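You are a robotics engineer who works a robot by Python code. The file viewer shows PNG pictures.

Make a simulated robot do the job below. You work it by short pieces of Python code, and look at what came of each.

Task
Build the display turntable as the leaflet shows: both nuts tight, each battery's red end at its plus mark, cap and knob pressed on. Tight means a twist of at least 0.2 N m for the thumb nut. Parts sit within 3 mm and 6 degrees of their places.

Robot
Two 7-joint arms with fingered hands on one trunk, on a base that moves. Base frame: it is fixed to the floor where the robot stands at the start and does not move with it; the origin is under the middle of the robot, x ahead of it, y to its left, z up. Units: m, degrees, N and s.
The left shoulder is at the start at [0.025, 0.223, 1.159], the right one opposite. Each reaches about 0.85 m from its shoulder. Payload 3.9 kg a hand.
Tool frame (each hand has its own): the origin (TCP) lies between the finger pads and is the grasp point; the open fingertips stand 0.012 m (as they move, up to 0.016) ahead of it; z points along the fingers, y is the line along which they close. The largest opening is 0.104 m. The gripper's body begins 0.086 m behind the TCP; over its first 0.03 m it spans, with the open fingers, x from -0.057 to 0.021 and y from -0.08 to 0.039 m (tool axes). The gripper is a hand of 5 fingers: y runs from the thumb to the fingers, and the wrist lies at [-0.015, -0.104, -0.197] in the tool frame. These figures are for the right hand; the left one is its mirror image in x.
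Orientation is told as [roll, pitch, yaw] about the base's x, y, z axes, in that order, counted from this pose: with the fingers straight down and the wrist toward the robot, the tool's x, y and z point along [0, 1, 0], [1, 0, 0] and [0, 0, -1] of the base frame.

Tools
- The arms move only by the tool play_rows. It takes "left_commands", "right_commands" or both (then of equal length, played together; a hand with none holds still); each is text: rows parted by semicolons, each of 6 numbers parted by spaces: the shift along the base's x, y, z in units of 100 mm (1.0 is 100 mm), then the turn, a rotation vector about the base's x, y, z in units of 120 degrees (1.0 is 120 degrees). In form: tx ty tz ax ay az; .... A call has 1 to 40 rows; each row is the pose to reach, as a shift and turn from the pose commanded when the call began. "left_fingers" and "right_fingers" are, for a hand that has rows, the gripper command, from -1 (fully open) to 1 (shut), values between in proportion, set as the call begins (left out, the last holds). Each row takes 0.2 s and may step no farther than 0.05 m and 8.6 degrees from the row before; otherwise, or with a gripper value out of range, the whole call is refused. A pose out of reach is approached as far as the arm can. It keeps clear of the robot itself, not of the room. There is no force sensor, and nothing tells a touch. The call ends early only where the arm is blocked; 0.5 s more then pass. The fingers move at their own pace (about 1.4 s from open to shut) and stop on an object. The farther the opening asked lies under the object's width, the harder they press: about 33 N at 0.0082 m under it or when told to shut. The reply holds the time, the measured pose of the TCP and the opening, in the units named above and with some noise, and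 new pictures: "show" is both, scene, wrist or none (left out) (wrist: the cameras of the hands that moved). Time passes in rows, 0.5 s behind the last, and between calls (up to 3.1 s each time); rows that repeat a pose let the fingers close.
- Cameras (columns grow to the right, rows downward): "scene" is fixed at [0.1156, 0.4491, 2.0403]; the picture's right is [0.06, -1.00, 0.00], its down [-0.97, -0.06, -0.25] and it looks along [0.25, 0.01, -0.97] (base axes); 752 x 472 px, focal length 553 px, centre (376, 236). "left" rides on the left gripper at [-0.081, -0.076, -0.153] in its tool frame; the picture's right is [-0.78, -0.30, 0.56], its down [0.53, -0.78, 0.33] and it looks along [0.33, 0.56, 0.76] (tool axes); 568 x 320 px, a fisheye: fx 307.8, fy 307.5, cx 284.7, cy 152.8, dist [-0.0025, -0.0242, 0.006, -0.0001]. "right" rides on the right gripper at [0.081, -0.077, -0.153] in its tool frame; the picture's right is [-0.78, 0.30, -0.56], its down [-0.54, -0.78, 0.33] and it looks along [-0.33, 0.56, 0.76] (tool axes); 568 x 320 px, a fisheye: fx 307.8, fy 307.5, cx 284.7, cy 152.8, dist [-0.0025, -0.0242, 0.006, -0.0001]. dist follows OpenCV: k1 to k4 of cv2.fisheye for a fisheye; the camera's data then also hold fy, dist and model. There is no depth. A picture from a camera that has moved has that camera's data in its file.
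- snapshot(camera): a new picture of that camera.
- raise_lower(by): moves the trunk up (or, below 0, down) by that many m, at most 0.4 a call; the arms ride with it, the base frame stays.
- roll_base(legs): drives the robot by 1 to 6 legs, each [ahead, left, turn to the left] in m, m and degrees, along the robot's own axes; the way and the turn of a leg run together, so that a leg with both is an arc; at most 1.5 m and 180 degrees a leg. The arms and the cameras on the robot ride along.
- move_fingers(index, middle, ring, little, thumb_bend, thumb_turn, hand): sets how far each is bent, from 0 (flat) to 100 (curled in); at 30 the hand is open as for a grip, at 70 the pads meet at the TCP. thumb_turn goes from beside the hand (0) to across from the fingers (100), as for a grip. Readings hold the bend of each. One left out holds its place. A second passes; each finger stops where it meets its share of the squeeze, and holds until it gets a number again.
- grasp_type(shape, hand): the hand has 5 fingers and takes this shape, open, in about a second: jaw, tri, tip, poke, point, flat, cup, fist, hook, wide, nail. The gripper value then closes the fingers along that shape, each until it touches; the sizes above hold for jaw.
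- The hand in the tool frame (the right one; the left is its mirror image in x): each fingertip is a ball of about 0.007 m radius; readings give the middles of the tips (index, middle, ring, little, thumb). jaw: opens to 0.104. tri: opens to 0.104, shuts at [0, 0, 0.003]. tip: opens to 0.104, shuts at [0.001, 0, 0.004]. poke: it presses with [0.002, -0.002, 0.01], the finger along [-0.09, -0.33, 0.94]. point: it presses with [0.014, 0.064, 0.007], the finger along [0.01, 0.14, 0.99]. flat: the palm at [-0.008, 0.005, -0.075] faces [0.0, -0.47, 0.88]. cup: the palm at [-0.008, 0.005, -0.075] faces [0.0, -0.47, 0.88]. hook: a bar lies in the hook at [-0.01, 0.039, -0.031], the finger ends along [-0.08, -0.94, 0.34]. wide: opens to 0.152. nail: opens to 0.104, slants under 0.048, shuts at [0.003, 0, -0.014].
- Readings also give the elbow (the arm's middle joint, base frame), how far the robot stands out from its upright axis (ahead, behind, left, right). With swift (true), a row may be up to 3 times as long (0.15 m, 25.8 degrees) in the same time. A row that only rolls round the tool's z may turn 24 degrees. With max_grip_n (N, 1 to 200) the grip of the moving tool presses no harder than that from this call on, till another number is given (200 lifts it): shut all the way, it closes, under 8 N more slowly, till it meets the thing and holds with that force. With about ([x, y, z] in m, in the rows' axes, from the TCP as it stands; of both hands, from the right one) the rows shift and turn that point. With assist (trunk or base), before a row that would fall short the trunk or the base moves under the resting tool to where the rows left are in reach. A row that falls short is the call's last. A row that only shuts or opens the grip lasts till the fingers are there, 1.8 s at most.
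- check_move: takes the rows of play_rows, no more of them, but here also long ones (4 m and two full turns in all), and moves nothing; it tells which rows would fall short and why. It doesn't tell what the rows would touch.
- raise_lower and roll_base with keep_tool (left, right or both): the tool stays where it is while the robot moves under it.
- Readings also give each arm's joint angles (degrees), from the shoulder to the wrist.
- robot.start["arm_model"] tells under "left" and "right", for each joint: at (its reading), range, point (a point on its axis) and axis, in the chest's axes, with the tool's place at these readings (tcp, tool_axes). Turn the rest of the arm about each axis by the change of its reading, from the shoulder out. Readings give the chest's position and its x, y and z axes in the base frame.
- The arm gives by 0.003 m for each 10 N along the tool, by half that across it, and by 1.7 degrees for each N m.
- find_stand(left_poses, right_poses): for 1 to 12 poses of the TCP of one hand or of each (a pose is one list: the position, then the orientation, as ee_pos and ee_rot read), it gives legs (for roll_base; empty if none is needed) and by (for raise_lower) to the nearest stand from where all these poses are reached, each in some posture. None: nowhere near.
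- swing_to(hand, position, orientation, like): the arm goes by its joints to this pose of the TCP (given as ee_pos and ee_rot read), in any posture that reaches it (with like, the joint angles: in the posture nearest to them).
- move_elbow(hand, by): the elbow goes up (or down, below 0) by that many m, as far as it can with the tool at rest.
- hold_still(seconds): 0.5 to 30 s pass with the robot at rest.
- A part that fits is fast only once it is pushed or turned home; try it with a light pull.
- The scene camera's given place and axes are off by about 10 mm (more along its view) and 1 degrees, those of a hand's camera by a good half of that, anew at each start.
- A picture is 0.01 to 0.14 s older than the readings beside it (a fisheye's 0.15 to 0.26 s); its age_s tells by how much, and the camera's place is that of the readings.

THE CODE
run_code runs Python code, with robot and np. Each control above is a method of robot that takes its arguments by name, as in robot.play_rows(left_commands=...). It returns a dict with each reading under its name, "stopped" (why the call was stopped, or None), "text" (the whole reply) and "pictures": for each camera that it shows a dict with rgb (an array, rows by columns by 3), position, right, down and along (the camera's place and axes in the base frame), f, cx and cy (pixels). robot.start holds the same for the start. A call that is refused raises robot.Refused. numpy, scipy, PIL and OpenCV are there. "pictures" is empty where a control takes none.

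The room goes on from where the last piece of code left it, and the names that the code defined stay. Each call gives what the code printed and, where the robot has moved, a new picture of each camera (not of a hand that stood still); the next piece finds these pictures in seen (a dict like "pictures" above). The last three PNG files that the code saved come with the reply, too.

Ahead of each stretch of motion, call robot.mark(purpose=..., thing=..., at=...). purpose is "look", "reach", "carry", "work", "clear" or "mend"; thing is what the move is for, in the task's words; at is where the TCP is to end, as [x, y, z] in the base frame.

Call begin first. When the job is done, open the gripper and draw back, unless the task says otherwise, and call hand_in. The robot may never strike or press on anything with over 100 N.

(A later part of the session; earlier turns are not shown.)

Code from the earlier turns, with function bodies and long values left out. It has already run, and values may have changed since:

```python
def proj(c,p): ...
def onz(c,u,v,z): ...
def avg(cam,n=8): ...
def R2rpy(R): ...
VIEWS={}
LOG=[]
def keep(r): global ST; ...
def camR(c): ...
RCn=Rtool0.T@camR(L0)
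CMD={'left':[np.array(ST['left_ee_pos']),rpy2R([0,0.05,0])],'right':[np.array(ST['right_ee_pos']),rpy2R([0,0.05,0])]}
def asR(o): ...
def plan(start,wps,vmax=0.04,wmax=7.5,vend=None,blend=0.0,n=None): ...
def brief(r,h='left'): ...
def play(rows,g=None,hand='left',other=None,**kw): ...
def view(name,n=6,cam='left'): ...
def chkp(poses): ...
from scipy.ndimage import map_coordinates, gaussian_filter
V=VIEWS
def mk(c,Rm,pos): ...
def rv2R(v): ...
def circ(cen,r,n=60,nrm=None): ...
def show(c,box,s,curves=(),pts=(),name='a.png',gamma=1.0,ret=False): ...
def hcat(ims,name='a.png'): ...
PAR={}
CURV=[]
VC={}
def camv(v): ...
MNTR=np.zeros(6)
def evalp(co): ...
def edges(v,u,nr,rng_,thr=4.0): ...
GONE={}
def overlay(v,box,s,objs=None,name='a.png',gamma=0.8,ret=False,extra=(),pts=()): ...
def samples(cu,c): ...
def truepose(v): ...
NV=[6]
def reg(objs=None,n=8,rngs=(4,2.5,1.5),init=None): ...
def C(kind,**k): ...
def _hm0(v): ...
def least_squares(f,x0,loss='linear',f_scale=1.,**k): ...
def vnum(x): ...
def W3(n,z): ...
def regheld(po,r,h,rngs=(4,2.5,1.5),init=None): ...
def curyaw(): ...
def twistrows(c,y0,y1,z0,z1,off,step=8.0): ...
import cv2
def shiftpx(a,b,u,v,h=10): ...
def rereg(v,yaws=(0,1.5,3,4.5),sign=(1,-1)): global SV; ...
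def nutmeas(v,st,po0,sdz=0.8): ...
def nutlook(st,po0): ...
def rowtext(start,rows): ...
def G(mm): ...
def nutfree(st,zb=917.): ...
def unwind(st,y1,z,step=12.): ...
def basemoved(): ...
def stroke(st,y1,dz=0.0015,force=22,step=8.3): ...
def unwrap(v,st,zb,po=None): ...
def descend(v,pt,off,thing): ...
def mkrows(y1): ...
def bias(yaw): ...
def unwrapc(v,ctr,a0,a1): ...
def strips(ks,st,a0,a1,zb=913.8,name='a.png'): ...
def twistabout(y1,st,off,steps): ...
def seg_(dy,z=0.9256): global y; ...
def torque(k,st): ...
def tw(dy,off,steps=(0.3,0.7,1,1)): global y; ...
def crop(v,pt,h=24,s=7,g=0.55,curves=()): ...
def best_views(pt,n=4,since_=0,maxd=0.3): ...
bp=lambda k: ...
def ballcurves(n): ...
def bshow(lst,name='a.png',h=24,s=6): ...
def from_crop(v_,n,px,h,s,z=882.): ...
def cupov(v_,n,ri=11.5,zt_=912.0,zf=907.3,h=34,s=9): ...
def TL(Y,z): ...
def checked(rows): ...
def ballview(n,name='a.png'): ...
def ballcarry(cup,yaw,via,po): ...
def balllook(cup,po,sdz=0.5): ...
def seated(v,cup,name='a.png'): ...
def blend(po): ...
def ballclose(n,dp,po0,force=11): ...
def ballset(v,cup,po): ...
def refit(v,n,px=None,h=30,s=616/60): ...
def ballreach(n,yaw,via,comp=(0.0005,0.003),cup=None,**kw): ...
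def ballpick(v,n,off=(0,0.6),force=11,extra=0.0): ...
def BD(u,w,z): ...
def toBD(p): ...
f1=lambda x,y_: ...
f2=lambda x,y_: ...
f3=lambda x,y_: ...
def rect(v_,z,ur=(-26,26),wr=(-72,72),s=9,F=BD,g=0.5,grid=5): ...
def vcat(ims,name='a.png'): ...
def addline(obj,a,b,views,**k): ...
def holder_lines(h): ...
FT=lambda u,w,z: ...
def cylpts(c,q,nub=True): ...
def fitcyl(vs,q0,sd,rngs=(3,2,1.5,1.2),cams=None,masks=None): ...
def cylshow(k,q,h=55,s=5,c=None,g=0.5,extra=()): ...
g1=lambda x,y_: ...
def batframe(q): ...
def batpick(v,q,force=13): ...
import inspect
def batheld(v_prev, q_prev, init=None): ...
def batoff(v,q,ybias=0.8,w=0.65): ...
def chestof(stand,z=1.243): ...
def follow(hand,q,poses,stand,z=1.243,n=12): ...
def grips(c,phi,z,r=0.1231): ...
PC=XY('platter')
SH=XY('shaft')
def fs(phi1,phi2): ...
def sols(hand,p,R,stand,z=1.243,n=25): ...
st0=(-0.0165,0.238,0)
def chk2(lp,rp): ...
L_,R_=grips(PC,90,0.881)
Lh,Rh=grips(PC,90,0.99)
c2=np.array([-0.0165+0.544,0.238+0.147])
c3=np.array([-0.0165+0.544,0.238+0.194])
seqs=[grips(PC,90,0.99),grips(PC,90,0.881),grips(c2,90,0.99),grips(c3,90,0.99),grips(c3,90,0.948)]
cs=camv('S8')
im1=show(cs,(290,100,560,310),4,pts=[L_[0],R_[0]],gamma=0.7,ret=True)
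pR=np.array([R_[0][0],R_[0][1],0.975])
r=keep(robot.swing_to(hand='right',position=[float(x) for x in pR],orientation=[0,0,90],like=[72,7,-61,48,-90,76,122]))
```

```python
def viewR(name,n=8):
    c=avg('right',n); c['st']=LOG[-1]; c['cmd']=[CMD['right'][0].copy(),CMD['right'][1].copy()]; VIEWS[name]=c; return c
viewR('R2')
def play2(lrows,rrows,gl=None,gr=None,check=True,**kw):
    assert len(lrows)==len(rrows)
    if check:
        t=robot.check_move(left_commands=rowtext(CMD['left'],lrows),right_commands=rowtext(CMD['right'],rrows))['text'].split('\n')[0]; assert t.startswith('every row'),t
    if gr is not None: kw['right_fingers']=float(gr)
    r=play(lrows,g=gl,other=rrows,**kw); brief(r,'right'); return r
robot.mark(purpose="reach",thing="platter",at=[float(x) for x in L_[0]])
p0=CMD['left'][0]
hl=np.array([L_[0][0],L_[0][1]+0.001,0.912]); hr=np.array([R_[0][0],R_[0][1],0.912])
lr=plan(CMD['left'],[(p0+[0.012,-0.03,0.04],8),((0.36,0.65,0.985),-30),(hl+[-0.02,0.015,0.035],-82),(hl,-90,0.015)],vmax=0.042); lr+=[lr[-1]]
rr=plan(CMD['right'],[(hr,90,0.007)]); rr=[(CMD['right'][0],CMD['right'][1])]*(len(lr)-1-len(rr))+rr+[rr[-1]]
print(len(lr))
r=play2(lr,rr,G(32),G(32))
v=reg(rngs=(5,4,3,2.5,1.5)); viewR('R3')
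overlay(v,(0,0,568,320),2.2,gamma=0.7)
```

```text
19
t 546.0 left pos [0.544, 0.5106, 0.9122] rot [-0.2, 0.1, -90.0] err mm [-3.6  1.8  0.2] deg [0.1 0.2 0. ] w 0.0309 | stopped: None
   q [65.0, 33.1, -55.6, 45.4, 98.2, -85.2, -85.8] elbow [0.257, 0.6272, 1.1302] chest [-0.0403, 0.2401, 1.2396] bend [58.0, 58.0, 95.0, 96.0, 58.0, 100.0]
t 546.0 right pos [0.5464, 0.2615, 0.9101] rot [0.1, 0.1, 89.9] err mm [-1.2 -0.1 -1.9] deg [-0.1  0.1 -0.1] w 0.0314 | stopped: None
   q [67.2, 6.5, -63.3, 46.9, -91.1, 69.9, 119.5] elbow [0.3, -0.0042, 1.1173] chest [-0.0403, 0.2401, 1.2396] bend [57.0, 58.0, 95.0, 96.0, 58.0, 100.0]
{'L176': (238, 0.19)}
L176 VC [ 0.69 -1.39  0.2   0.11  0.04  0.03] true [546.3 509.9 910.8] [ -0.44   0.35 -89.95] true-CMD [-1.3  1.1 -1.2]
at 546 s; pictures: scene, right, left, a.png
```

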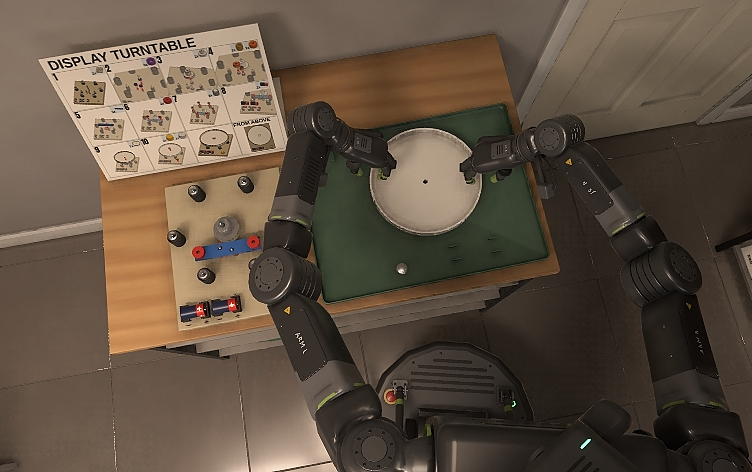

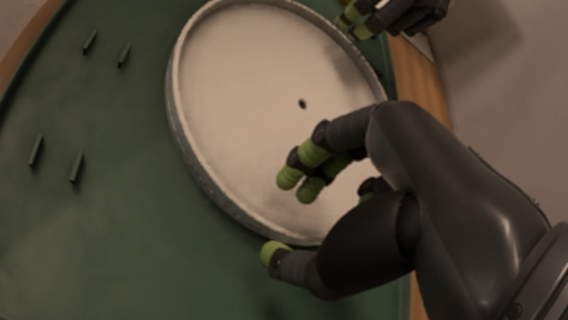

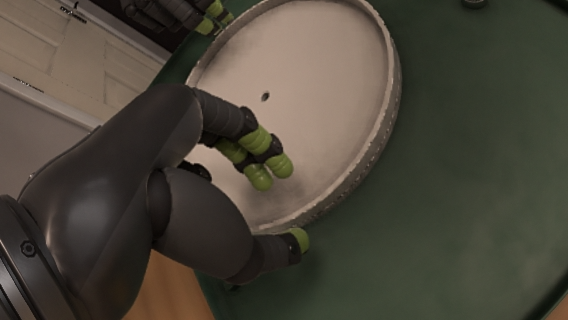

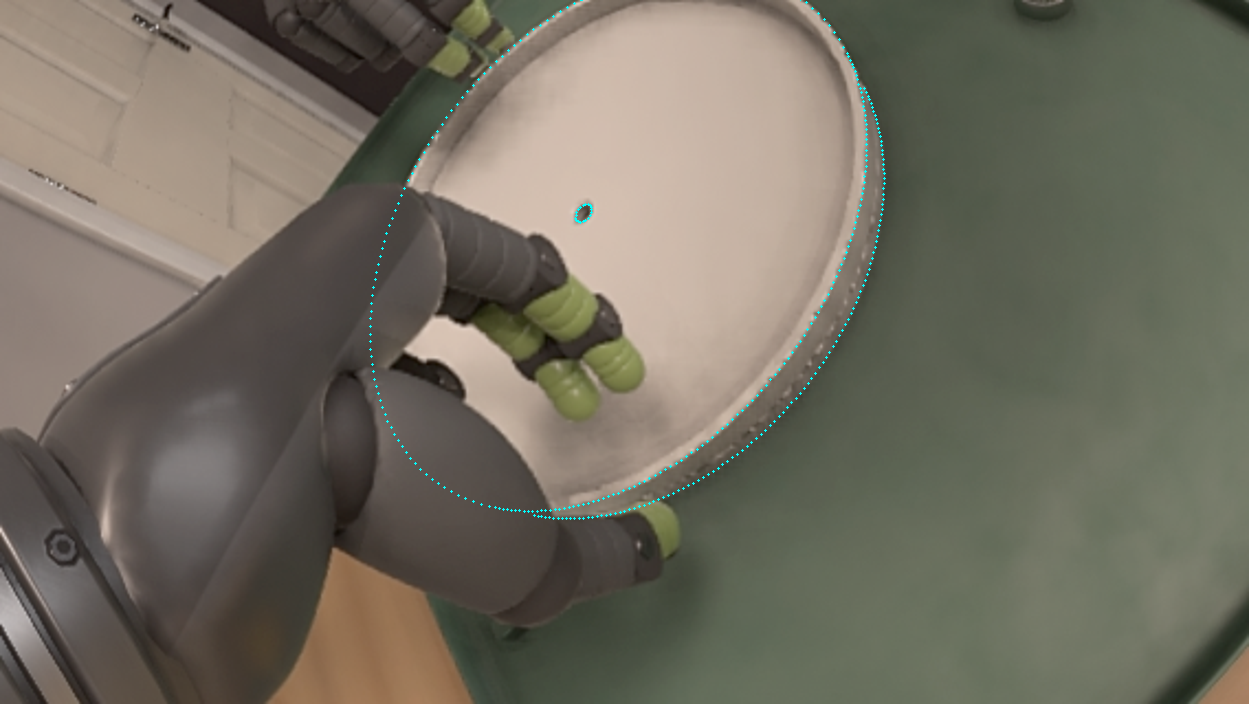

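```python
RCr=np.array([[-RCn[0,0]*-1,-RCn[0,1],-RCn[0,2]],[-RCn[1,0],RCn[1,1],RCn[1,2]],[-RCn[2,0],RCn[2,1],RCn[2,2]]]); TCr=np.array([0.081,-0.0767,-0.153]); print(RCr,np.linalg.det(RCr))
def toolofR(c):
    R=camR(c)@RCr.T; return c['position']-R@TCr,R
for k in ('R0','R1','R2','R3'):
    p,R=toolofR(V[k]); print(k,(p*1000).round(1),R2rpy(R).round(2),V[k].get('st',{}).get('right_ee_pos'),V[k].get('st',{}).get('right_ee_rot'))
VCR={}
def camR_(k,m=None,vc=None):
    c=V[k]; m=MNTR if m is None else m; vc=VCR.get(k,np.zeros(6)) if vc is None else vc
    R0=camR(c); Rm=R0@rv2R(np.radians(m[3:6])); pos=c['position']+R0@(np.asarray(m[:3])/1000)
    Q=rv2R(np.radians(vc[3:6])); tcp=toolofR(c)[0]
    return mk(c,Q@Rm,tcp+Q@(pos-tcp)+np.asarray(vc[:3])/1000)
def platcurves(c):
    return [evalp(samples(cu,c)[0]) for cu in CURV if cu['obj']=='platter']
def tipsR(k):
    p,R=toolofR(V[k]); vc=VCR.get(k,np.zeros(6)); return (p+vc[:3]/1000)+np.array(V[k]['st']['right_fingertips'])@(rv2R(np.radians(vc[3:]))@R).T
def ballring(c,p,r): return circ(p,r,24,nrm=p-c['position'])
ims=[]
for k in ('R2','R3'):
    c=camR_(k); T_=tipsR(k); ims.append(show(c,(130,0,400,320),2.6,platcurves(c)+[(ballring(c,T_[i],0.007),(255,0,0)) for i in (0,1,4)],gamma=0.7,ret=True))
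hcat(ims)
```

```text
[[-0.7763 -0.5342 -0.3345]
 [ 0.2941 -0.7764  0.5574]
 [-0.5575  0.3344  0.7599]] 1.0000000000000002
R0 [ 434.9    8.9 1179.9] [-0.08  0.2   0.15] None None
R1 [ 419.7  247.5 1178.6] [-0.12  0.25  0.13] None None
R2 [545.9 259.5 975.3] [-0.01  0.07 90.26] [0.5476, 0.2615, 0.9755] [-0.1, 0.1, 90.3]
R3 [546.3 261.3 910.8] [ 0.06  0.15 89.9 ] [0.5464, 0.2615, 0.9101] [0.1, 0.1, 89.9]
at 546 s; pictures: a.png
```

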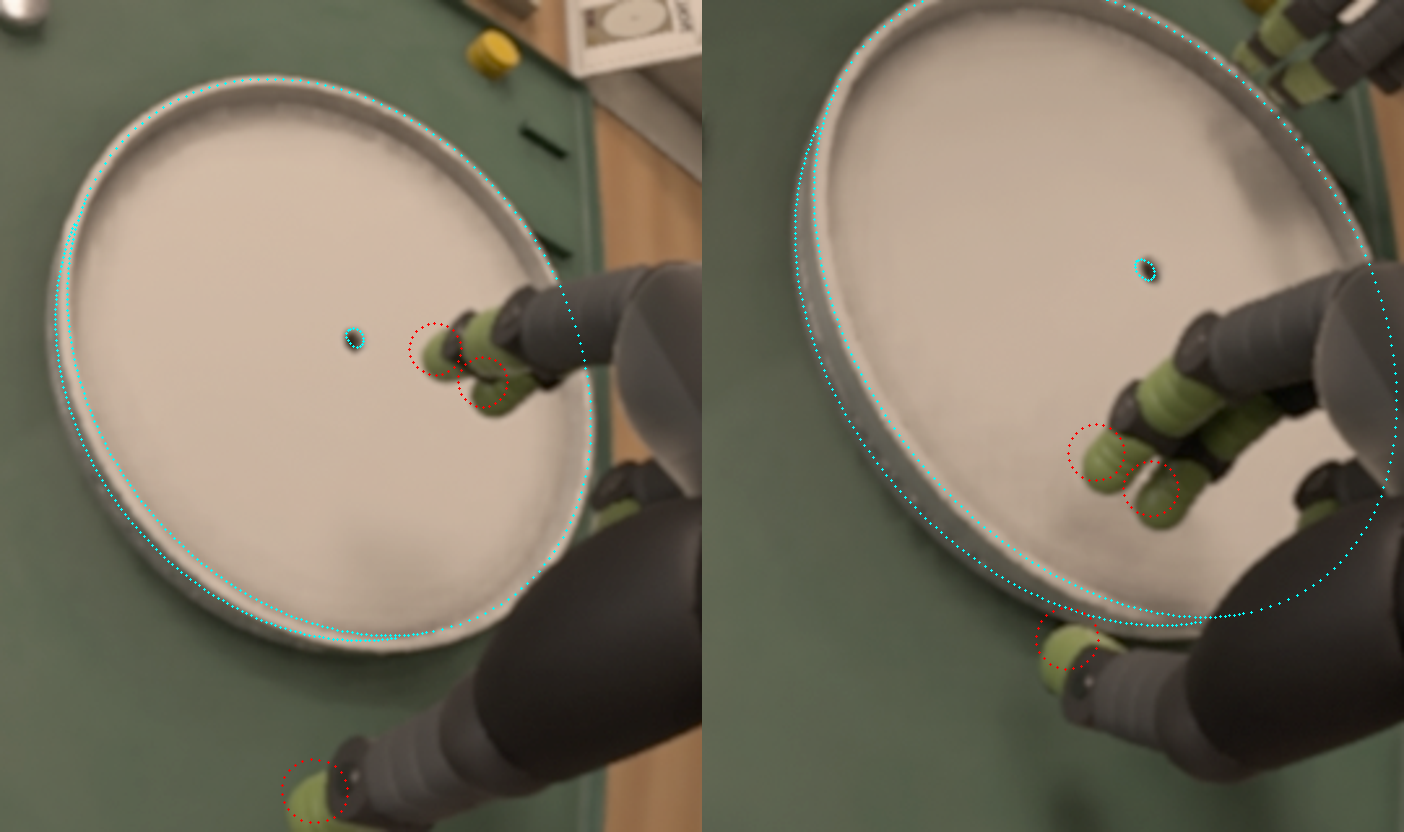

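```python
px=lambda x,y:np.array([130+x/2.6-.5,y/2.6-.5])
TOB={'R2':[(0,px(446,357)),(1,px(495,393)),(4,px(318,805))],'R3':[(0,px(406,467)),(1,px(460,503)),(4,px(371,660))]}
def maskR(k):
    m=_hm0('x')[:,::-1].copy(); m=cv2.dilate(m,np.ones((13,13),np.uint8))
    im=gaussian_filter(V[k]['rgb'].astype(float),(.6,.6,0)); r_,g_,b_=im.transpose(2,0,1)
    pm=((g_>r_*1.0)&(g_>b_*1.6)&(g_>30)).astype(np.uint8); pm=cv2.morphologyEx(pm,cv2.MORPH_OPEN,np.ones((3,3),np.uint8))
    return m|cv2.dilate(pm,np.ones((9,9),np.uint8))
def collectc(k,c,curves,rg,mask):
    Ps=[];Ns=[];Ts=[];Ws=[]
    for cu in curves:
        s=samples(cu,c)
        if s is None: continue
        P=evalp(s[0]); u=proj(c,P); t2=proj(c,P+s[1]*1e-4)-u; t2/=np.linalg.norm(t2,axis=1)[:,None]; nr=np.c_[t2[:,1],-t2[:,0]]
        ok=(u[:,0]>3)&(u[:,0]<564)&(u[:,1]>3)&(u[:,1]<316)&((P-c['position'])@c['along']>0.03); ok[ok]&=mask[u[ok,1].round().astype(int),u[ok,0].round().astype(int)]==0
        if ok.sum()<2: continue
        off,good,g=edges(k,u[ok],nr[ok],rg*cu.get('sr',1),cu.get('thr',3.)); idx=np.where(ok)[0][good]
        Ps.append(P[idx]);Ns.append(nr[idx]);Ts.append(u[idx]+off[good,None]*nr[idx]);Ws.append(np.clip(g[good]/15,0.3,1)*cu.get('w',1))
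    return list(map(np.concatenate,(Ps,Ns,Ts,Ws)))
PLC=[cu for cu in CURV if cu['obj']=='platter']; KNC=[cu for cu in CURV if cu['obj']=='knob']
def calR(ks,x0,rngs):
    x=np.array(x0,float)
    for rg in rngs:
        D={k:collectc(k,camR_(k,x[:6],x[6+6*i:12+6*i]),PLC+(KNC if k=='R2' else []),rg,maskR(k)) for i,k in enumerate(ks)} if rg else {}
        def f(x):
            o=[x[:3]/5,x[3:6]/.7]
            for i,k in enumerate(ks):
                vc=x[6+6*i:12+6*i]; o.append(vc/np.array([1,1,1,.12,.12,.12])); c=camR_(k,x[:6],vc); c0=camR_(k,x[:6],np.zeros(6)); p,R=toolofR(V[k])
                for j,u in TOB.get(k,[]): o.append((proj(c0,p+R@np.array(V[k]['st']['right_fingertips'][j]))-u)/1.0)
                if k in D: P,Nn,Tg,w=D[k]; o.append(((proj(c,P)-Tg)*Nn).sum(1)*np.sqrt(w)/0.5)
                elif k in HOB: o.append((proj(c,W3('platter',869.15))-HOB[k])/0.5)
            return np.concatenate(o)
        s=least_squares(f,x,loss='cauchy' if rg else 'linear',f_scale=1.2); x=s.x; print(rg,x.round(2),round(float(np.median(np.abs(s.fun))),2))
    return x
HOB={'R2':px(353,339),'R3':px(446,270)}
x=calR(['R2','R3'],np.zeros(18),(0,4,3,2,1.5,1.5)); MNTR=x[:6].copy(); VCR={'R2':x[6:12],'R3':x[12:18]}
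ims=[]
for k in ('R2','R3'):
    c=camR_(k); T_=tipsR(k); ims.append(show(c,(130,0,400,320),2.6,platcurves(c)+[(ballring(c,T_[i],0.007),(255,0,0)) for i in (0,1,4)],gamma=0.7,ret=True))
hcat(ims)
```

```text
0 [-4.29 -4.65  4.07 -0.58  0.56 -0.92  1.22  0.44  0.75  0.04 -0.03 -0.04
  1.43 -0.41  0.22  0.   -0.02 -0.04] 0.65
4 [ 0.24 -0.79  5.73  0.54 -0.77 -0.38  6.1  -2.49  0.03  0.53  0.03  0.03
  2.01  0.02  0.01 -0.04 -0.97 -0.02] 0.43
3 [ 1.29 -0.23  5.33  0.72 -1.07 -0.23  7.47 -1.98  0.35  0.36  0.03  0.03
  2.26  0.24 -0.28 -0.05 -1.35 -0.02] 0.39
2 [ 1.11 -0.25  5.12  0.71 -1.01 -0.25  7.39 -1.51  0.63  0.23  0.03  0.03
  2.32  0.34 -0.44 -0.07 -1.3  -0.01] 0.36
1.5 [ 0.76 -0.41  5.23  0.66 -0.91 -0.28  6.96 -1.21  0.58  0.2   0.03  0.02
  2.22  0.3  -0.38 -0.08 -1.18 -0.02] 0.36
1.5 [ 0.59 -0.47  5.26  0.65 -0.86 -0.3   6.8  -1.08  0.63  0.18  0.03  0.02
  2.19  0.3  -0.39 -0.08 -1.13 -0.02] 0.36
at 546 s; pictures: a.png
```

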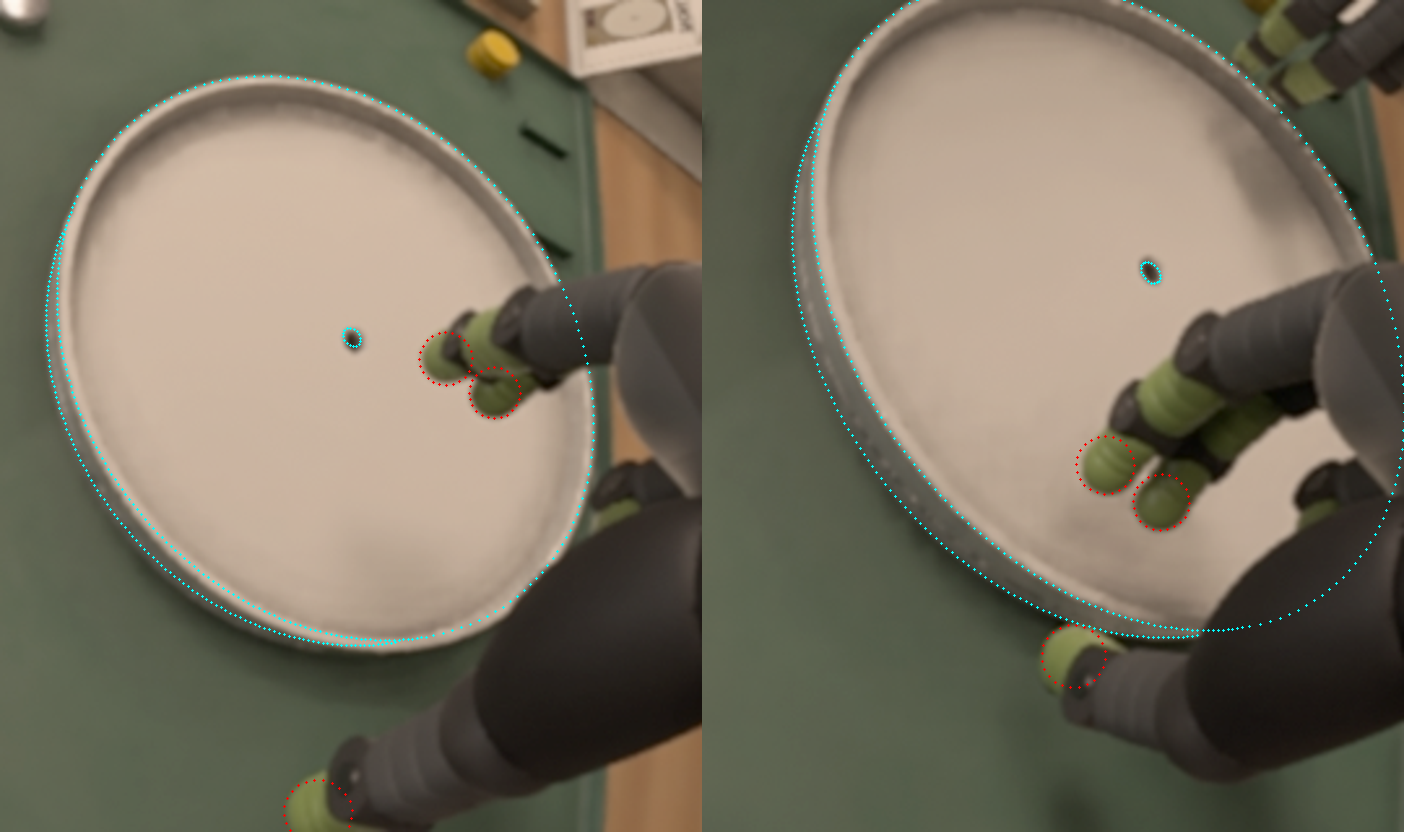

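```python
def rob(e,s=1.2): return np.sign(e)*s*np.sqrt(np.log1p((e/s)**2))
def calR(ks,x0,rngs,cur=None,skip=()):
    x=np.array(x0,float)
    for rg in rngs:
        D={k:collectc(k,camR_(k,x[:6],x[6+6*i:12+6*i]),(cur or PLC)+(KNC if k=='R2' else []),rg,maskR(k)) for i,k in enumerate(ks) if k not in skip} if rg else {}
        def f(x):
            o=[x[:3]/5,x[3:6]/.7]
            for i,k in enumerate(ks):
                vc=x[6+6*i:12+6*i]; o.append(vc/np.array([1,1,1,.1,.1,.1])); c=camR_(k,x[:6],vc); c0=camR_(k,x[:6],np.zeros(6)); p,R=toolofR(V[k])
                for j,u in TOB.get(k,[]): o.append((proj(c0,p+R@np.array(V[k]['st']['right_fingertips'][j]))-u)/(1.0 if j<4 else 2.0))
                if k in D: P,Nn,Tg,w=D[k]; o.append(rob(((proj(c,P)-Tg)*Nn).sum(1)*np.sqrt(w)/0.5)*0.5)
                if k in HOB: o.append((proj(c,W3('platter',869.15))-HOB[k])/0.5)
            return np.concatenate(o)
        s=least_squares(f,x); x=s.x
    print(rg,x.round(2),round(float(np.median(np.abs(s.fun))),2),round(s.cost,1))
    return x
x=calR(['R2','R3'],np.zeros(18),(0,))
x=calR(['R2','R3'],x,(4,3,2),cur=PLC[:2]); x=calR(['R2','R3'],x,(3,2,1.5,1.5))
MNTR=x[:6].copy(); VCR={'R2':x[6:12],'R3':x[12:18]}
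ims=[]
for k in ('R2','R3'):
    c=camR_(k); T_=tipsR(k); ims.append(show(c,(130,0,400,320),2.6,platcurves(c)+[(ballring(c,T_[i],0.007),(255,0,0)) for i in (0,1,4)],gamma=0.5,ret=True))
hcat(ims)
```

```text
0 [-4.75 -4.34  5.16 -0.5   0.67 -0.51  1.11  0.23  0.55  0.02 -0.02 -0.02
  1.17 -0.39  0.12 -0.   -0.01 -0.03] 0.56 8.4
2 [-3.38 -1.95  6.32  0.11  0.3  -0.65  2.12  0.25  0.43  0.06 -0.03  0.
  1.28 -0.65  0.21 -0.05  0.01 -0.03] 0.27 20.2
1.5 [-3.44 -2.54  7.1  -0.03  0.32 -0.68  1.63  1.63  0.04  0.05 -0.02 -0.01
  0.79 -0.51  0.71 -0.04  0.   -0.02] 0.17 35.0
at 546 s; pictures: a.png
```

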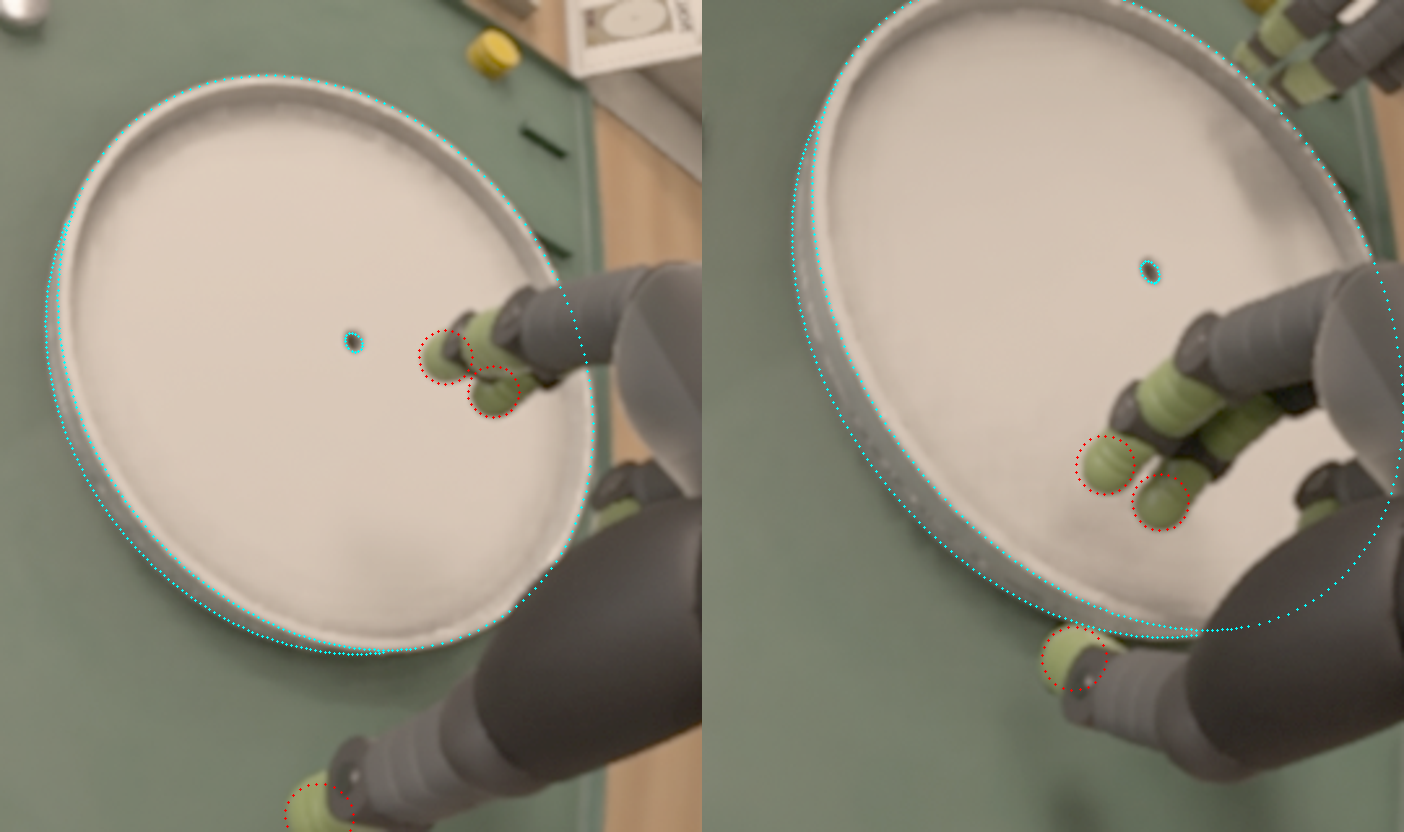

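```python
def trueR(k):
    p,R=toolofR(V[k]); vc=VCR.get(k,np.zeros(6)); return p+vc[:3]/1000,rv2R(np.radians(vc[3:]))@R
NR=[4]
def regR(curves,init=None,rngs=(4,3,2,1.5),mask=None):
    k='R%d'%NR[0]; NR[0]+=1; viewR(k); vc=np.zeros(6) if init is None else np.array(init,float); m=maskR(k) if mask is None else maskR(k)|mask
    for rg in rngs:
        P,Nn,Tg,w=collectc(k,camR_(k,None,vc),curves,rg,m)
        s=least_squares(lambda z:np.r_[rob(((proj(camR_(k,None,z),P)-Tg)*Nn).sum(1)*np.sqrt(w)/0.5)*0.7,z/np.array([1.2,1.2,1.2,.12,.12,.12])],vc); vc=s.x
    VCR[k]=vc; p,R=trueR(k); print(k,len(P),round(float(np.median(np.abs(((proj(camR_(k),P)-Tg)*Nn).sum(1)))),2),'VC',vc.round(2),'true',(p*1000).round(1),R2rpy(R).round(2),'true-CMD',((p-CMD['right'][0])*1000).round(1))
    return k
TL_=np.array([PC[0],PC[1]+0.1232,0.8817]); TR_=np.array([PC[0],PC[1]-0.1232,0.8817])
dl=TL_-truepose(v)[0]; dr=TR_-trueR('R3')[0]; dl[:2]*=0.8; dr[:2]*=0.8; dl[2]-=0.0005; print(dl,dr)
lr=plan(CMD['left'],[(CMD['left'][0]+dl,None,0.008)],n=6); rr=plan(CMD['right'],[(CMD['right'][0]+dr,None,0.008)],n=6)
r=play2(lr+[lr[-1]],rr+[rr[-1]])
v=reg(init=VC[v],rngs=(5,4,3,2.5,1.5)); k=regR(PLC,init=VCR['R3'])
print('left off',((truepose(v)[0]-TL_)*1000).round(1),'right off',((trueR(k)[0]-TR_)*1000).round(1))
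hcat([overlay(v,(170,0,440,320),2.6,gamma=0.6,ret=True),show(camR_(k),(130,0,400,320),2.6,platcurves(camR_(k)),gamma=0.5,ret=True)])
```

```text
[ 0.001  -0.0016 -0.0296] [ 0.0004  0.0006 -0.0298]
t 547.8 left pos [0.5489, 0.5066, 0.8838] rot [-0.2, 0.1, -90.0] err mm [ 0.3 -0.6  1.4] deg [0.1 0.2 0. ] w 0.0315 | stopped: None
   q [63.6, 30.6, -55.4, 40.4, 97.5, -83.6, -89.7] elbow [0.2618, 0.6157, 1.1168] chest [-0.041, 0.2402, 1.2381] bend [58.0, 58.0, 95.0, 96.0, 58.0, 100.0]
t 547.8 right pos [0.5469, 0.2621, 0.8843] rot [0.1, -0.1, 89.9] err mm [-1.2 -0.1  2.1] deg [ 0.1  0.1 -0.1] w 0.032 | stopped: None
   q [65.5, 4.8, -63.5, 42.5, -90.9, 68.0, 115.6] elbow [0.3011, 0.0066, 1.1099] chest [-0.041, 0.2402, 1.2381] bend [58.0, 58.0, 95.0, 96.0, 58.0, 100.0]
{'L177': (218, 0.17)}
L177 VC [ 0.79 -1.63 -0.24  0.05  0.07  0.04] true [547.8 507.2 882.2] [ -0.35   0.22 -90.04] true-CMD [-0.8  0.1 -0.1]
R4 200 0.17 VC [ 0.15 -1.03 -0.14 -0.01  0.07 -0.  ] true [546.6 261.2 883.5] [ 0.07 -0.03 89.92] true-CMD [-1.4 -1.   1.3]
left off [ 0.2 -0.6  0.5] right off [-1.  -0.3  1.8]
at 548 s; pictures: scene, right, left, a.png
```

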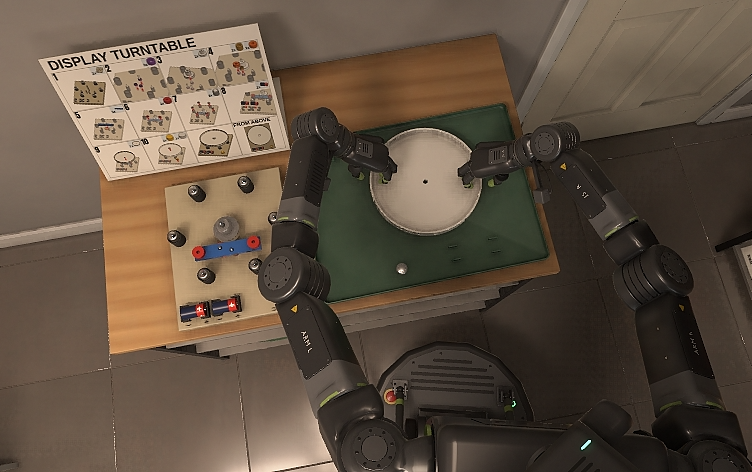

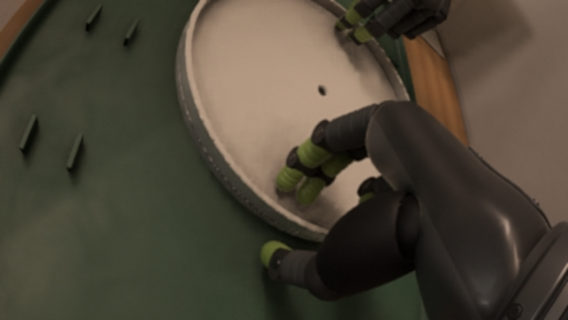

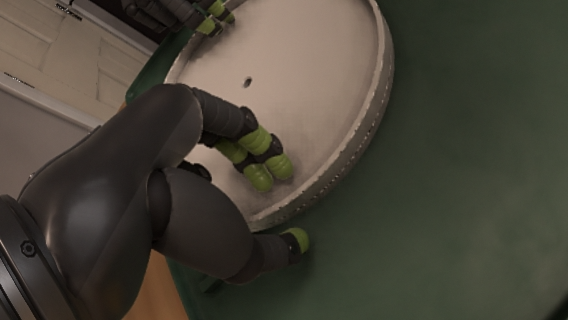

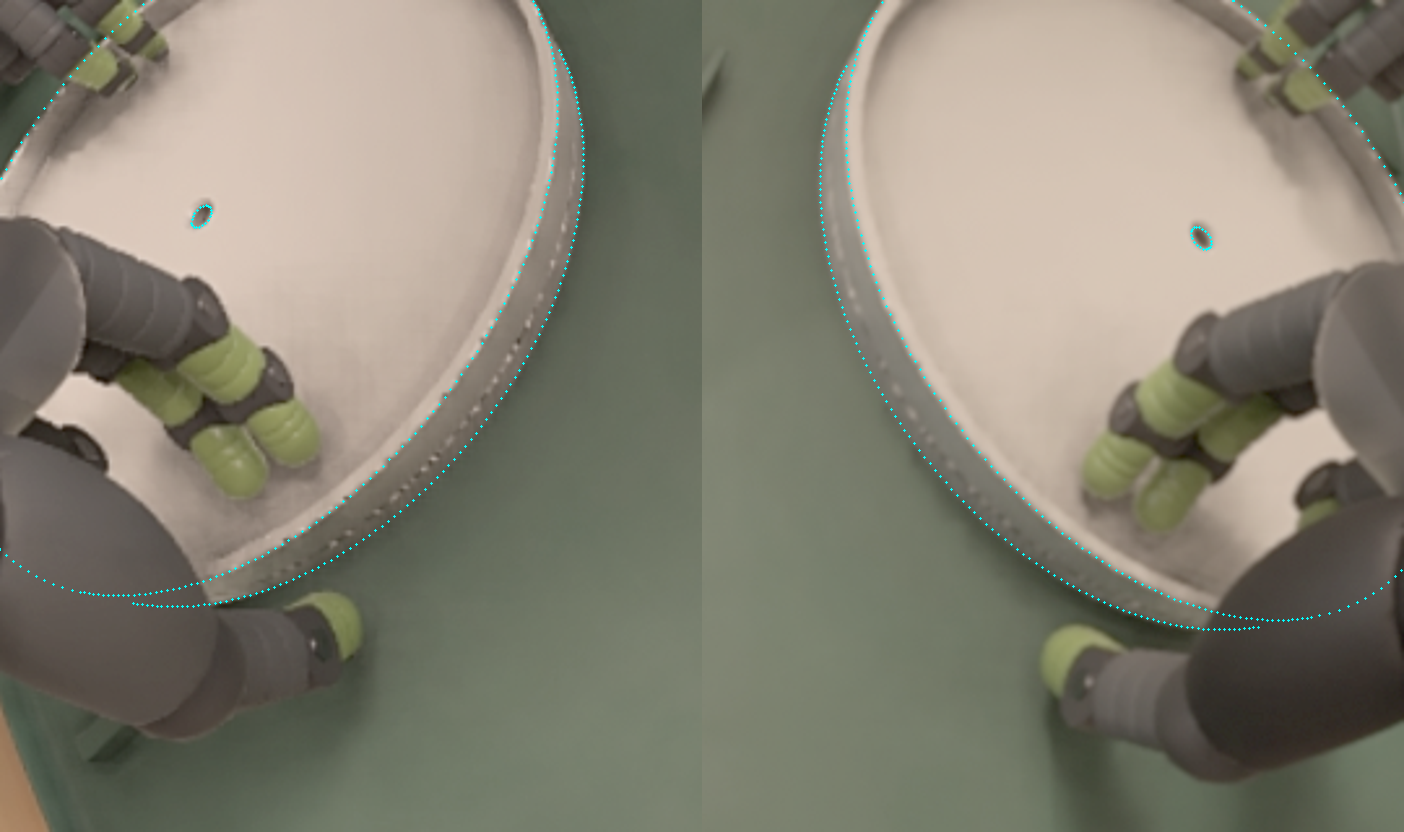

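```python
pl=CMD['left'][0]+np.array([0,0.3,-0.6])/1000; pr=CMD['right'][0]+np.array([0.7,0,-1.7])/1000
r=play2([(pl,CMD['left'][1])]*5,[(pr,CMD['right'][1])]*5,1,1,check=False,max_grip_n=16)
print(r['left_fingertips'],r['right_fingertips'])
v=reg(init=VC[v],rngs=(5,4,3,2.5,1.5)); k=regR(PLC,init=VCR[k])
print('left off',((truepose(v)[0]-TL_)*1000).round(1),'right off',((trueR(k)[0]-TR_)*1000).round(1))
hcat([overlay(v,(170,0,440,320),2.6,gamma=0.6,ret=True),show(camR_(k),(130,0,400,320),2.6,platcurves(camR_(k)),gamma=0.5,ret=True)])
```

```text
t 549.4 left pos [0.5486, 0.506, 0.8836] rot [-0.2, 0.0, -90.0] err mm [-0.  -1.5  1.8] deg [-0.   0.2 -0. ] w 0.0019 | stopped: None
   q [63.8, 30.2, -55.5, 39.7, 97.4, -83.7, -90.1] elbow [0.2619, 0.6128, 1.1209] chest [-0.0415, 0.2405, 1.238] bend [70.0, 71.0, 96.0, 97.0, 69.0, 100.0]
t 549.4 right pos [0.5483, 0.2644, 0.8843] rot [-0.1, -0.4, 89.9] err mm [-0.5  2.2  3.8] deg [ 0.4 -0.1 -0.1] w 0.0009 | stopped: None
   q [65.7, 4.2, -63.3, 41.4, -90.6, 67.9, 114.8] elbow [0.2963, 0.0102, 1.1076] chest [-0.0415, 0.2405, 1.238] bend [70.0, 70.0, 95.0, 96.0, 68.0, 100.0]
[[-0.0072, 0.0056, 0.0035], [0.0085, 0.0065, 0.0028], [0.0247, -0.0076, -0.0574], [0.0353, -0.0082, -0.0629], [0.0004, -0.0093, 0.0031]] [[0.0087, 0.0054, 0.0037], [-0.0083, 0.006, 0.0034], [-0.0253, -0.0071, -0.0562], [-0.036, -0.0079, -0.0621], [0.0005, -0.0095, 0.0034]]
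{'L178': (176, 0.13)}
L178 VC [ 0.7  -0.55  0.58  0.05  0.    0.03] true [548.7 506.6 883.2] [ -0.3    0.11 -90.06] true-CMD [ 0.1 -0.9  1.4]
R5 193 0.14 VC [ 1.26 -0.56  1.17  0.05  0.01 -0.03] true [548.2 263.2 884.4] [ 0.   -0.31 89.87] true-CMD [-0.5  1.   3.9]
left off [ 1.1 -1.3  1.5] right off [0.6 1.7 2.7]
at 549 s; pictures: scene, right, left, a.png
```

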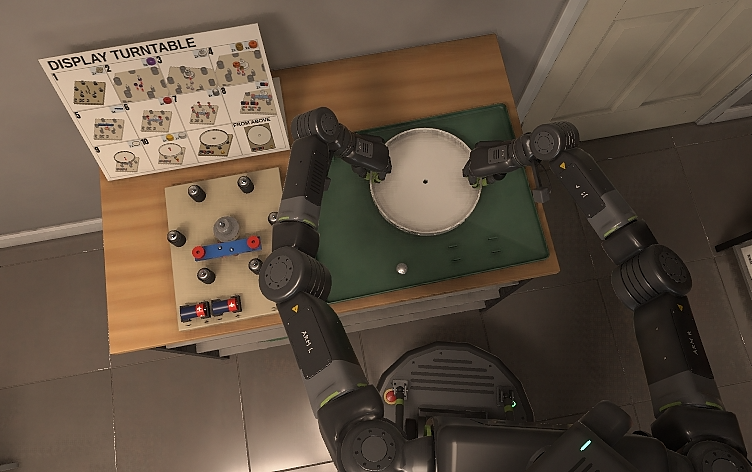

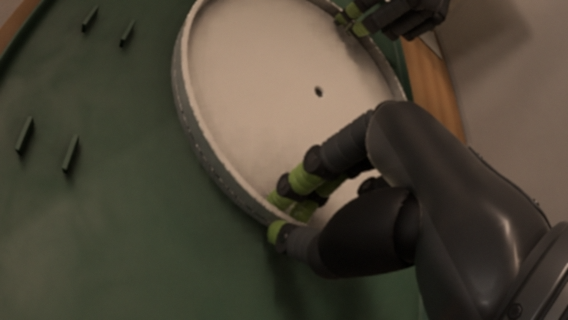

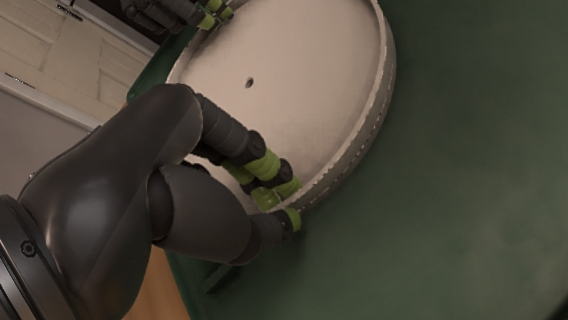

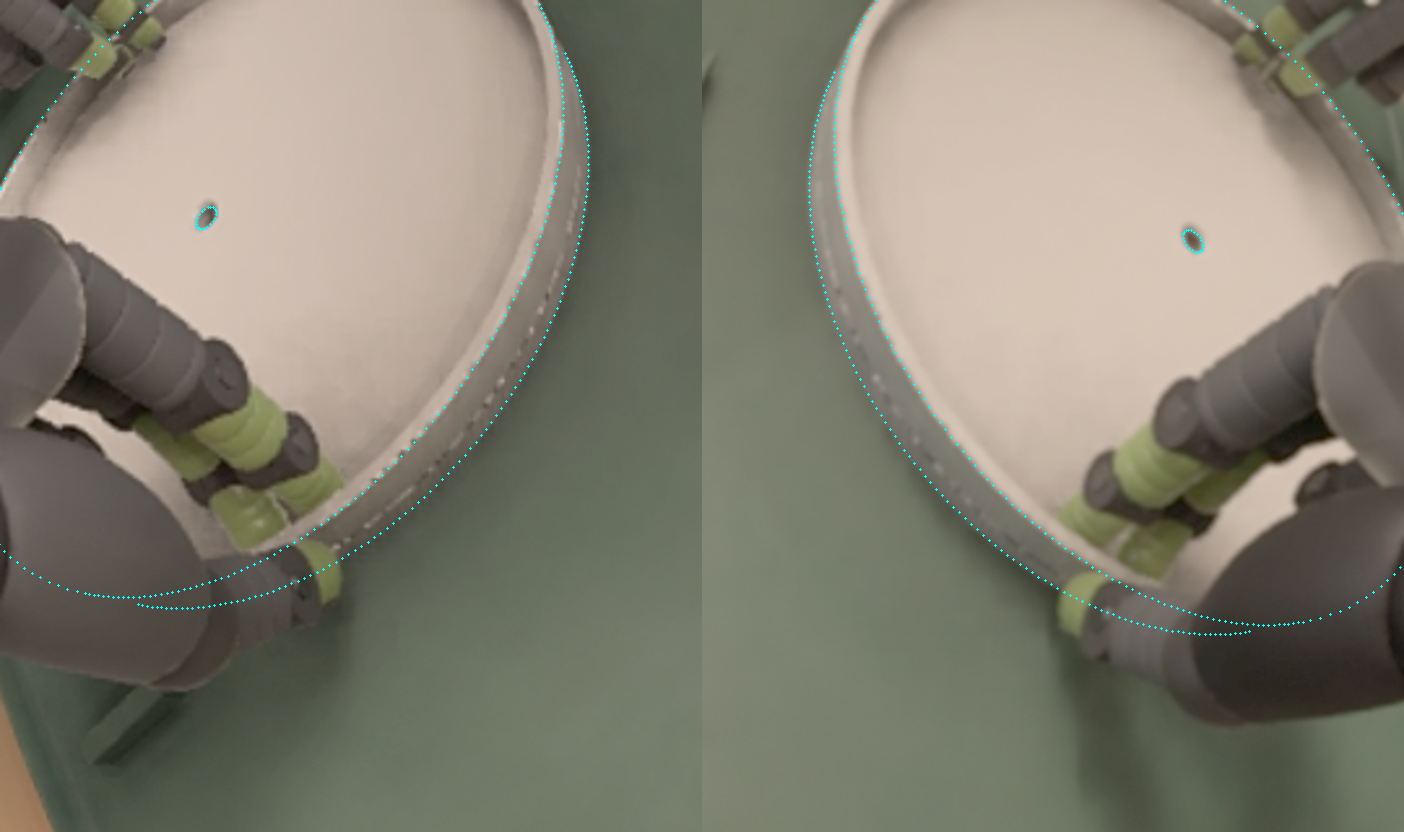

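```python
ims=[]
for kk,c,box in (('L176',camv('L176'),(270,0,410,140)),('R3',camR_('R3'),(160,0,300,140))):
    cs_=[(circ([PC[0],PC[1],z/1000],0.1213,400),col) for z,col in ((869,(255,0,0)),(872,(0,255,0)),(875,(0,0,255)))]
    cs_=[(P[::4],col) for P,col in cs_]
    ims.append(show(c,box,5,cs_,gamma=0.9,ret=True))
hcat(ims)
c=camv('L177'); cs_=[(circ([PC[0],PC[1],z/1000],0.1253,120),col) for z,col in ((869,(255,0,0)),(872,(0,255,0)),(875,(0,0,255)))]
show(c,(290,90,410,220),7,cs_,gamma=0.6,name='b.png')
```

```text
at 549 s; pictures: a.png, b.png
```

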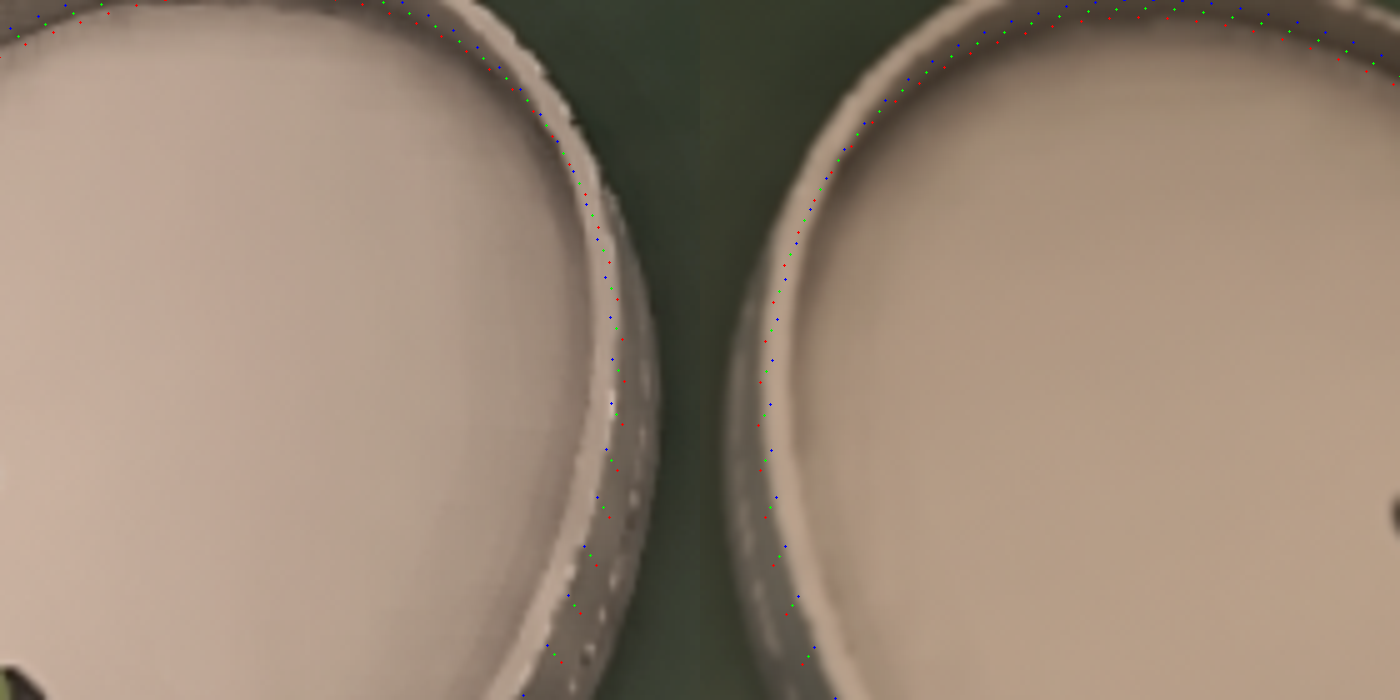

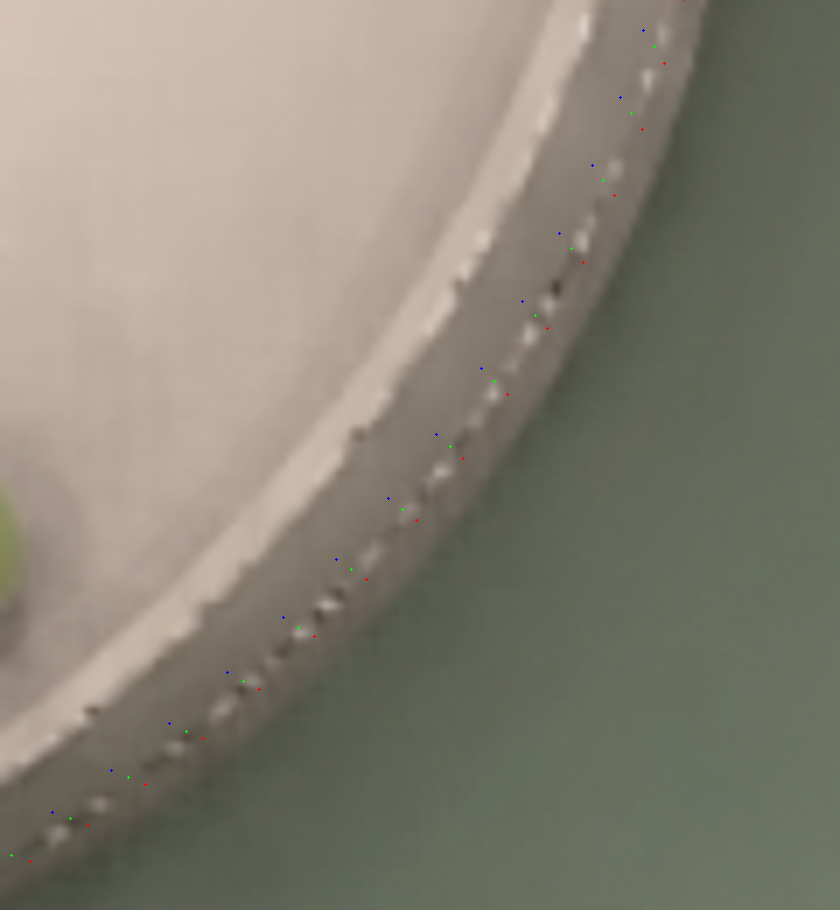

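```python
PLH=[C('circle',z=20.83,r=125.32,part='far'),C('circle',z=5.55,r=4.24,part='all'),C('circle',z=0,r=125.32,part='near'),C('circle',z=20.83,r=125.32,part='near',w=.5,sr=.6)]
def camk(k): return camR_(k) if k[0]=='R' else camv(k)
def truek(k): return trueR(k) if k[0]=='R' else truepose(k)
def platR(w): return rv2R(np.radians([w[3],w[4],0]))
def caminplat(c,w):
    Ro=platR(w); return mk(c,Ro.T@camR(c),Ro.T@(c['position']-np.array(w[:3])/1000))
def gripmask(k):
    m=np.zeros((320,568),np.uint8); cv2.fillPoly(m,[np.array([(0,190),(20,190),(60,155),(150,78),(200,78),(262,122),(303,180),(306,235),(270,270),(215,285),(150,260),(130,320),(0,320)],np.int32)],1)
    cv2.fillPoly(m,[np.array([(90,0),(245,0),(240,30),(215,45),(180,50),(120,30)],np.int32)],1)
    return m if k[0]=='L' else cv2.dilate(m[:,::-1].copy(),np.ones((15,15),np.uint8))
def fitplat(k,w0,rngs=(5,4,3,2,1.5),sd=(4,4,4,2,2),quiet=False):
    w=np.array(w0,float); c=camk(k); m=gripmask(k)
    for rg in rngs:
        P,Nn,Tg,wt=collectc(k,caminplat(c,w),PLH,rg,m)
        s=least_squares(lambda z:np.r_[rob(((proj(caminplat(c,z),P)-Tg)*Nn).sum(1)*np.sqrt(wt)/0.4),(z-w0)/np.array(sd)],w); w=s.x
    e=((proj(caminplat(c,w),P)-Tg)*Nn).sum(1); p,R=truek(k); Ro=platR(w); t=Ro.T@(p*1000-w[:3])
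    if not quiet: print(k,'plat',w.round(2),'n',len(P),'med',round(float(np.median(np.abs(e))),2),'| TCP r %.1f, under rim top %.1f'%(np.hypot(*t[:2]),20.83-t[2]),'centre in tool',(R.T@(w[:3]-p*1000)).round(1),'tilt in tool',np.degrees(R.T@Ro[:,2])[:2].round(2))
    return w
def platshow(k,w,s=2.6,extra=()):
    c=caminplat(camk(k),w); c['rgb']=V[k]['rgb']; cs_=[evalp(samples(cu,c)[0]) for cu in PLH]+[(proj(camk(k),x),(255,255,0)) for x in extra]
    return show(c,(170,0,440,320) if k[0]=='L' else (130,0,400,320),s,cs_,gamma=0.55,ret=True)
w0=np.array([PAR['platter_x'],PAR['platter_y'],863.6,0,0]); wl=fitplat(v,w0); wr=fitplat(k,w0)
def carriedw(k0,w,k1):
    p0,R0=truek(k0); p1,R1=truek(k1); Q=R1@R0.T; n=Q@platR(w)[:,2]
    return np.r_[(p1+Q@(w[:3]/1000-p0))*1000,np.degrees([-n[1],n[0]])]
def look2(vl,kr,wl,wr):
    v='L%d'%NV[0]; NV[0]+=1; view(v,8); VC[v]=VC[vl].copy(); k='R%d'%NR[0]; NR[0]+=1; viewR(k); VCR[k]=VCR[kr].copy()
    return v,k,fitplat(v,carriedw(vl,wl,v)),fitplat(k,carriedw(kr,wr,k))
robot.mark(purpose="carry",thing="platter",at=[float(SH[0]-0.029),float(SH[1]+0.12),0.95])
GONE['platter']=len(V)
lr=plan(CMD['left'],[(CMD['left'][0]+np.array([0,-0.6,16])/1000,None,0.005)],n=5); rr=plan(CMD['right'],[(CMD['right'][0]+np.array([0,1.4,17.5])/1000,None,0.005)],n=5)
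r=play2(lr+[lr[-1]],rr+[rr[-1]]); print(r['left_fingertips'],r['right_fingertips'])
v,k,wl,wr=look2(v,k,wl,wr); hcat([platshow(v,wl),platshow(k,wr)])
```

```text
L178 plat [547.52 384.39 863.45  -0.14   0.08] n 179 med 0.15 | TCP r 122.1, under rim top 0.8 centre in tool [ -0.9 122.2  19.5] tilt in tool [-0.22 -0.25]
R5 plat [547.44 385.17 863.17   0.18   0.14] n 173 med 0.16 | TCP r 121.9, under rim top -0.8 centre in tool [  1.1 121.9  21.9] tilt in tool [-0.14  0.13]
t 550.9 left pos [0.5484, 0.5049, 0.8987] rot [-0.2, 0.1, -90.0] err mm [-0.2 -2.   0.9] deg [0.1 0.2 0. ] w 0.0008 | stopped: None
   q [64.3, 31.5, -55.0, 42.9, 97.2, -84.6, -87.5] elbow [0.2589, 0.6183, 1.1204] chest [-0.0407, 0.2389, 1.2401] bend [70.0, 71.0, 100.0, 100.0, 70.0, 100.0]
t 550.9 right pos [0.5499, 0.2639, 0.8977] rot [0.1, 0.0, 89.9] err mm [ 1.1  0.3 -0.3] deg [ 0.   0.1 -0.1] w 0.001 | stopped: None
   q [66.7, 5.2, -63.6, 44.0, -90.9, 69.0, 117.2] elbow [0.3001, 0.0032, 1.1165] chest [-0.0407, 0.2389, 1.2401] bend [71.0, 71.0, 100.0, 100.0, 69.0, 100.0]
[[-0.0093, 0.0054, 0.0036], [0.0085, 0.0065, 0.0028], [0.0246, -0.0047, -0.0648], [0.0368, -0.0056, -0.0715], [0.0004, -0.0063, 0.0032]] [[0.0082, 0.005, 0.0042], [-0.0096, 0.0052, 0.0029], [-0.0246, -0.0056, -0.0647], [-0.0373, -0.0053, -0.07], [-0.0001, -0.0075, 0.0025]]
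L179 plat [549.72 382.46 878.83   0.14   0.05] n 177 med 0.13 | TCP r 122.8, under rim top 2.7 centre in tool [  0.1 122.9  17.8] tilt in tool [-0.23 -0.14]
R6 plat [548.97 383.18 878.25   0.03   0.28] n 174 med 0.15 | TCP r 121.2, under rim top 1.2 centre in tool [  0.9 121.2  19.2] tilt in tool [-0.21 -0.2 ]
at 551 s; pictures: scene, right, left, a.png
```

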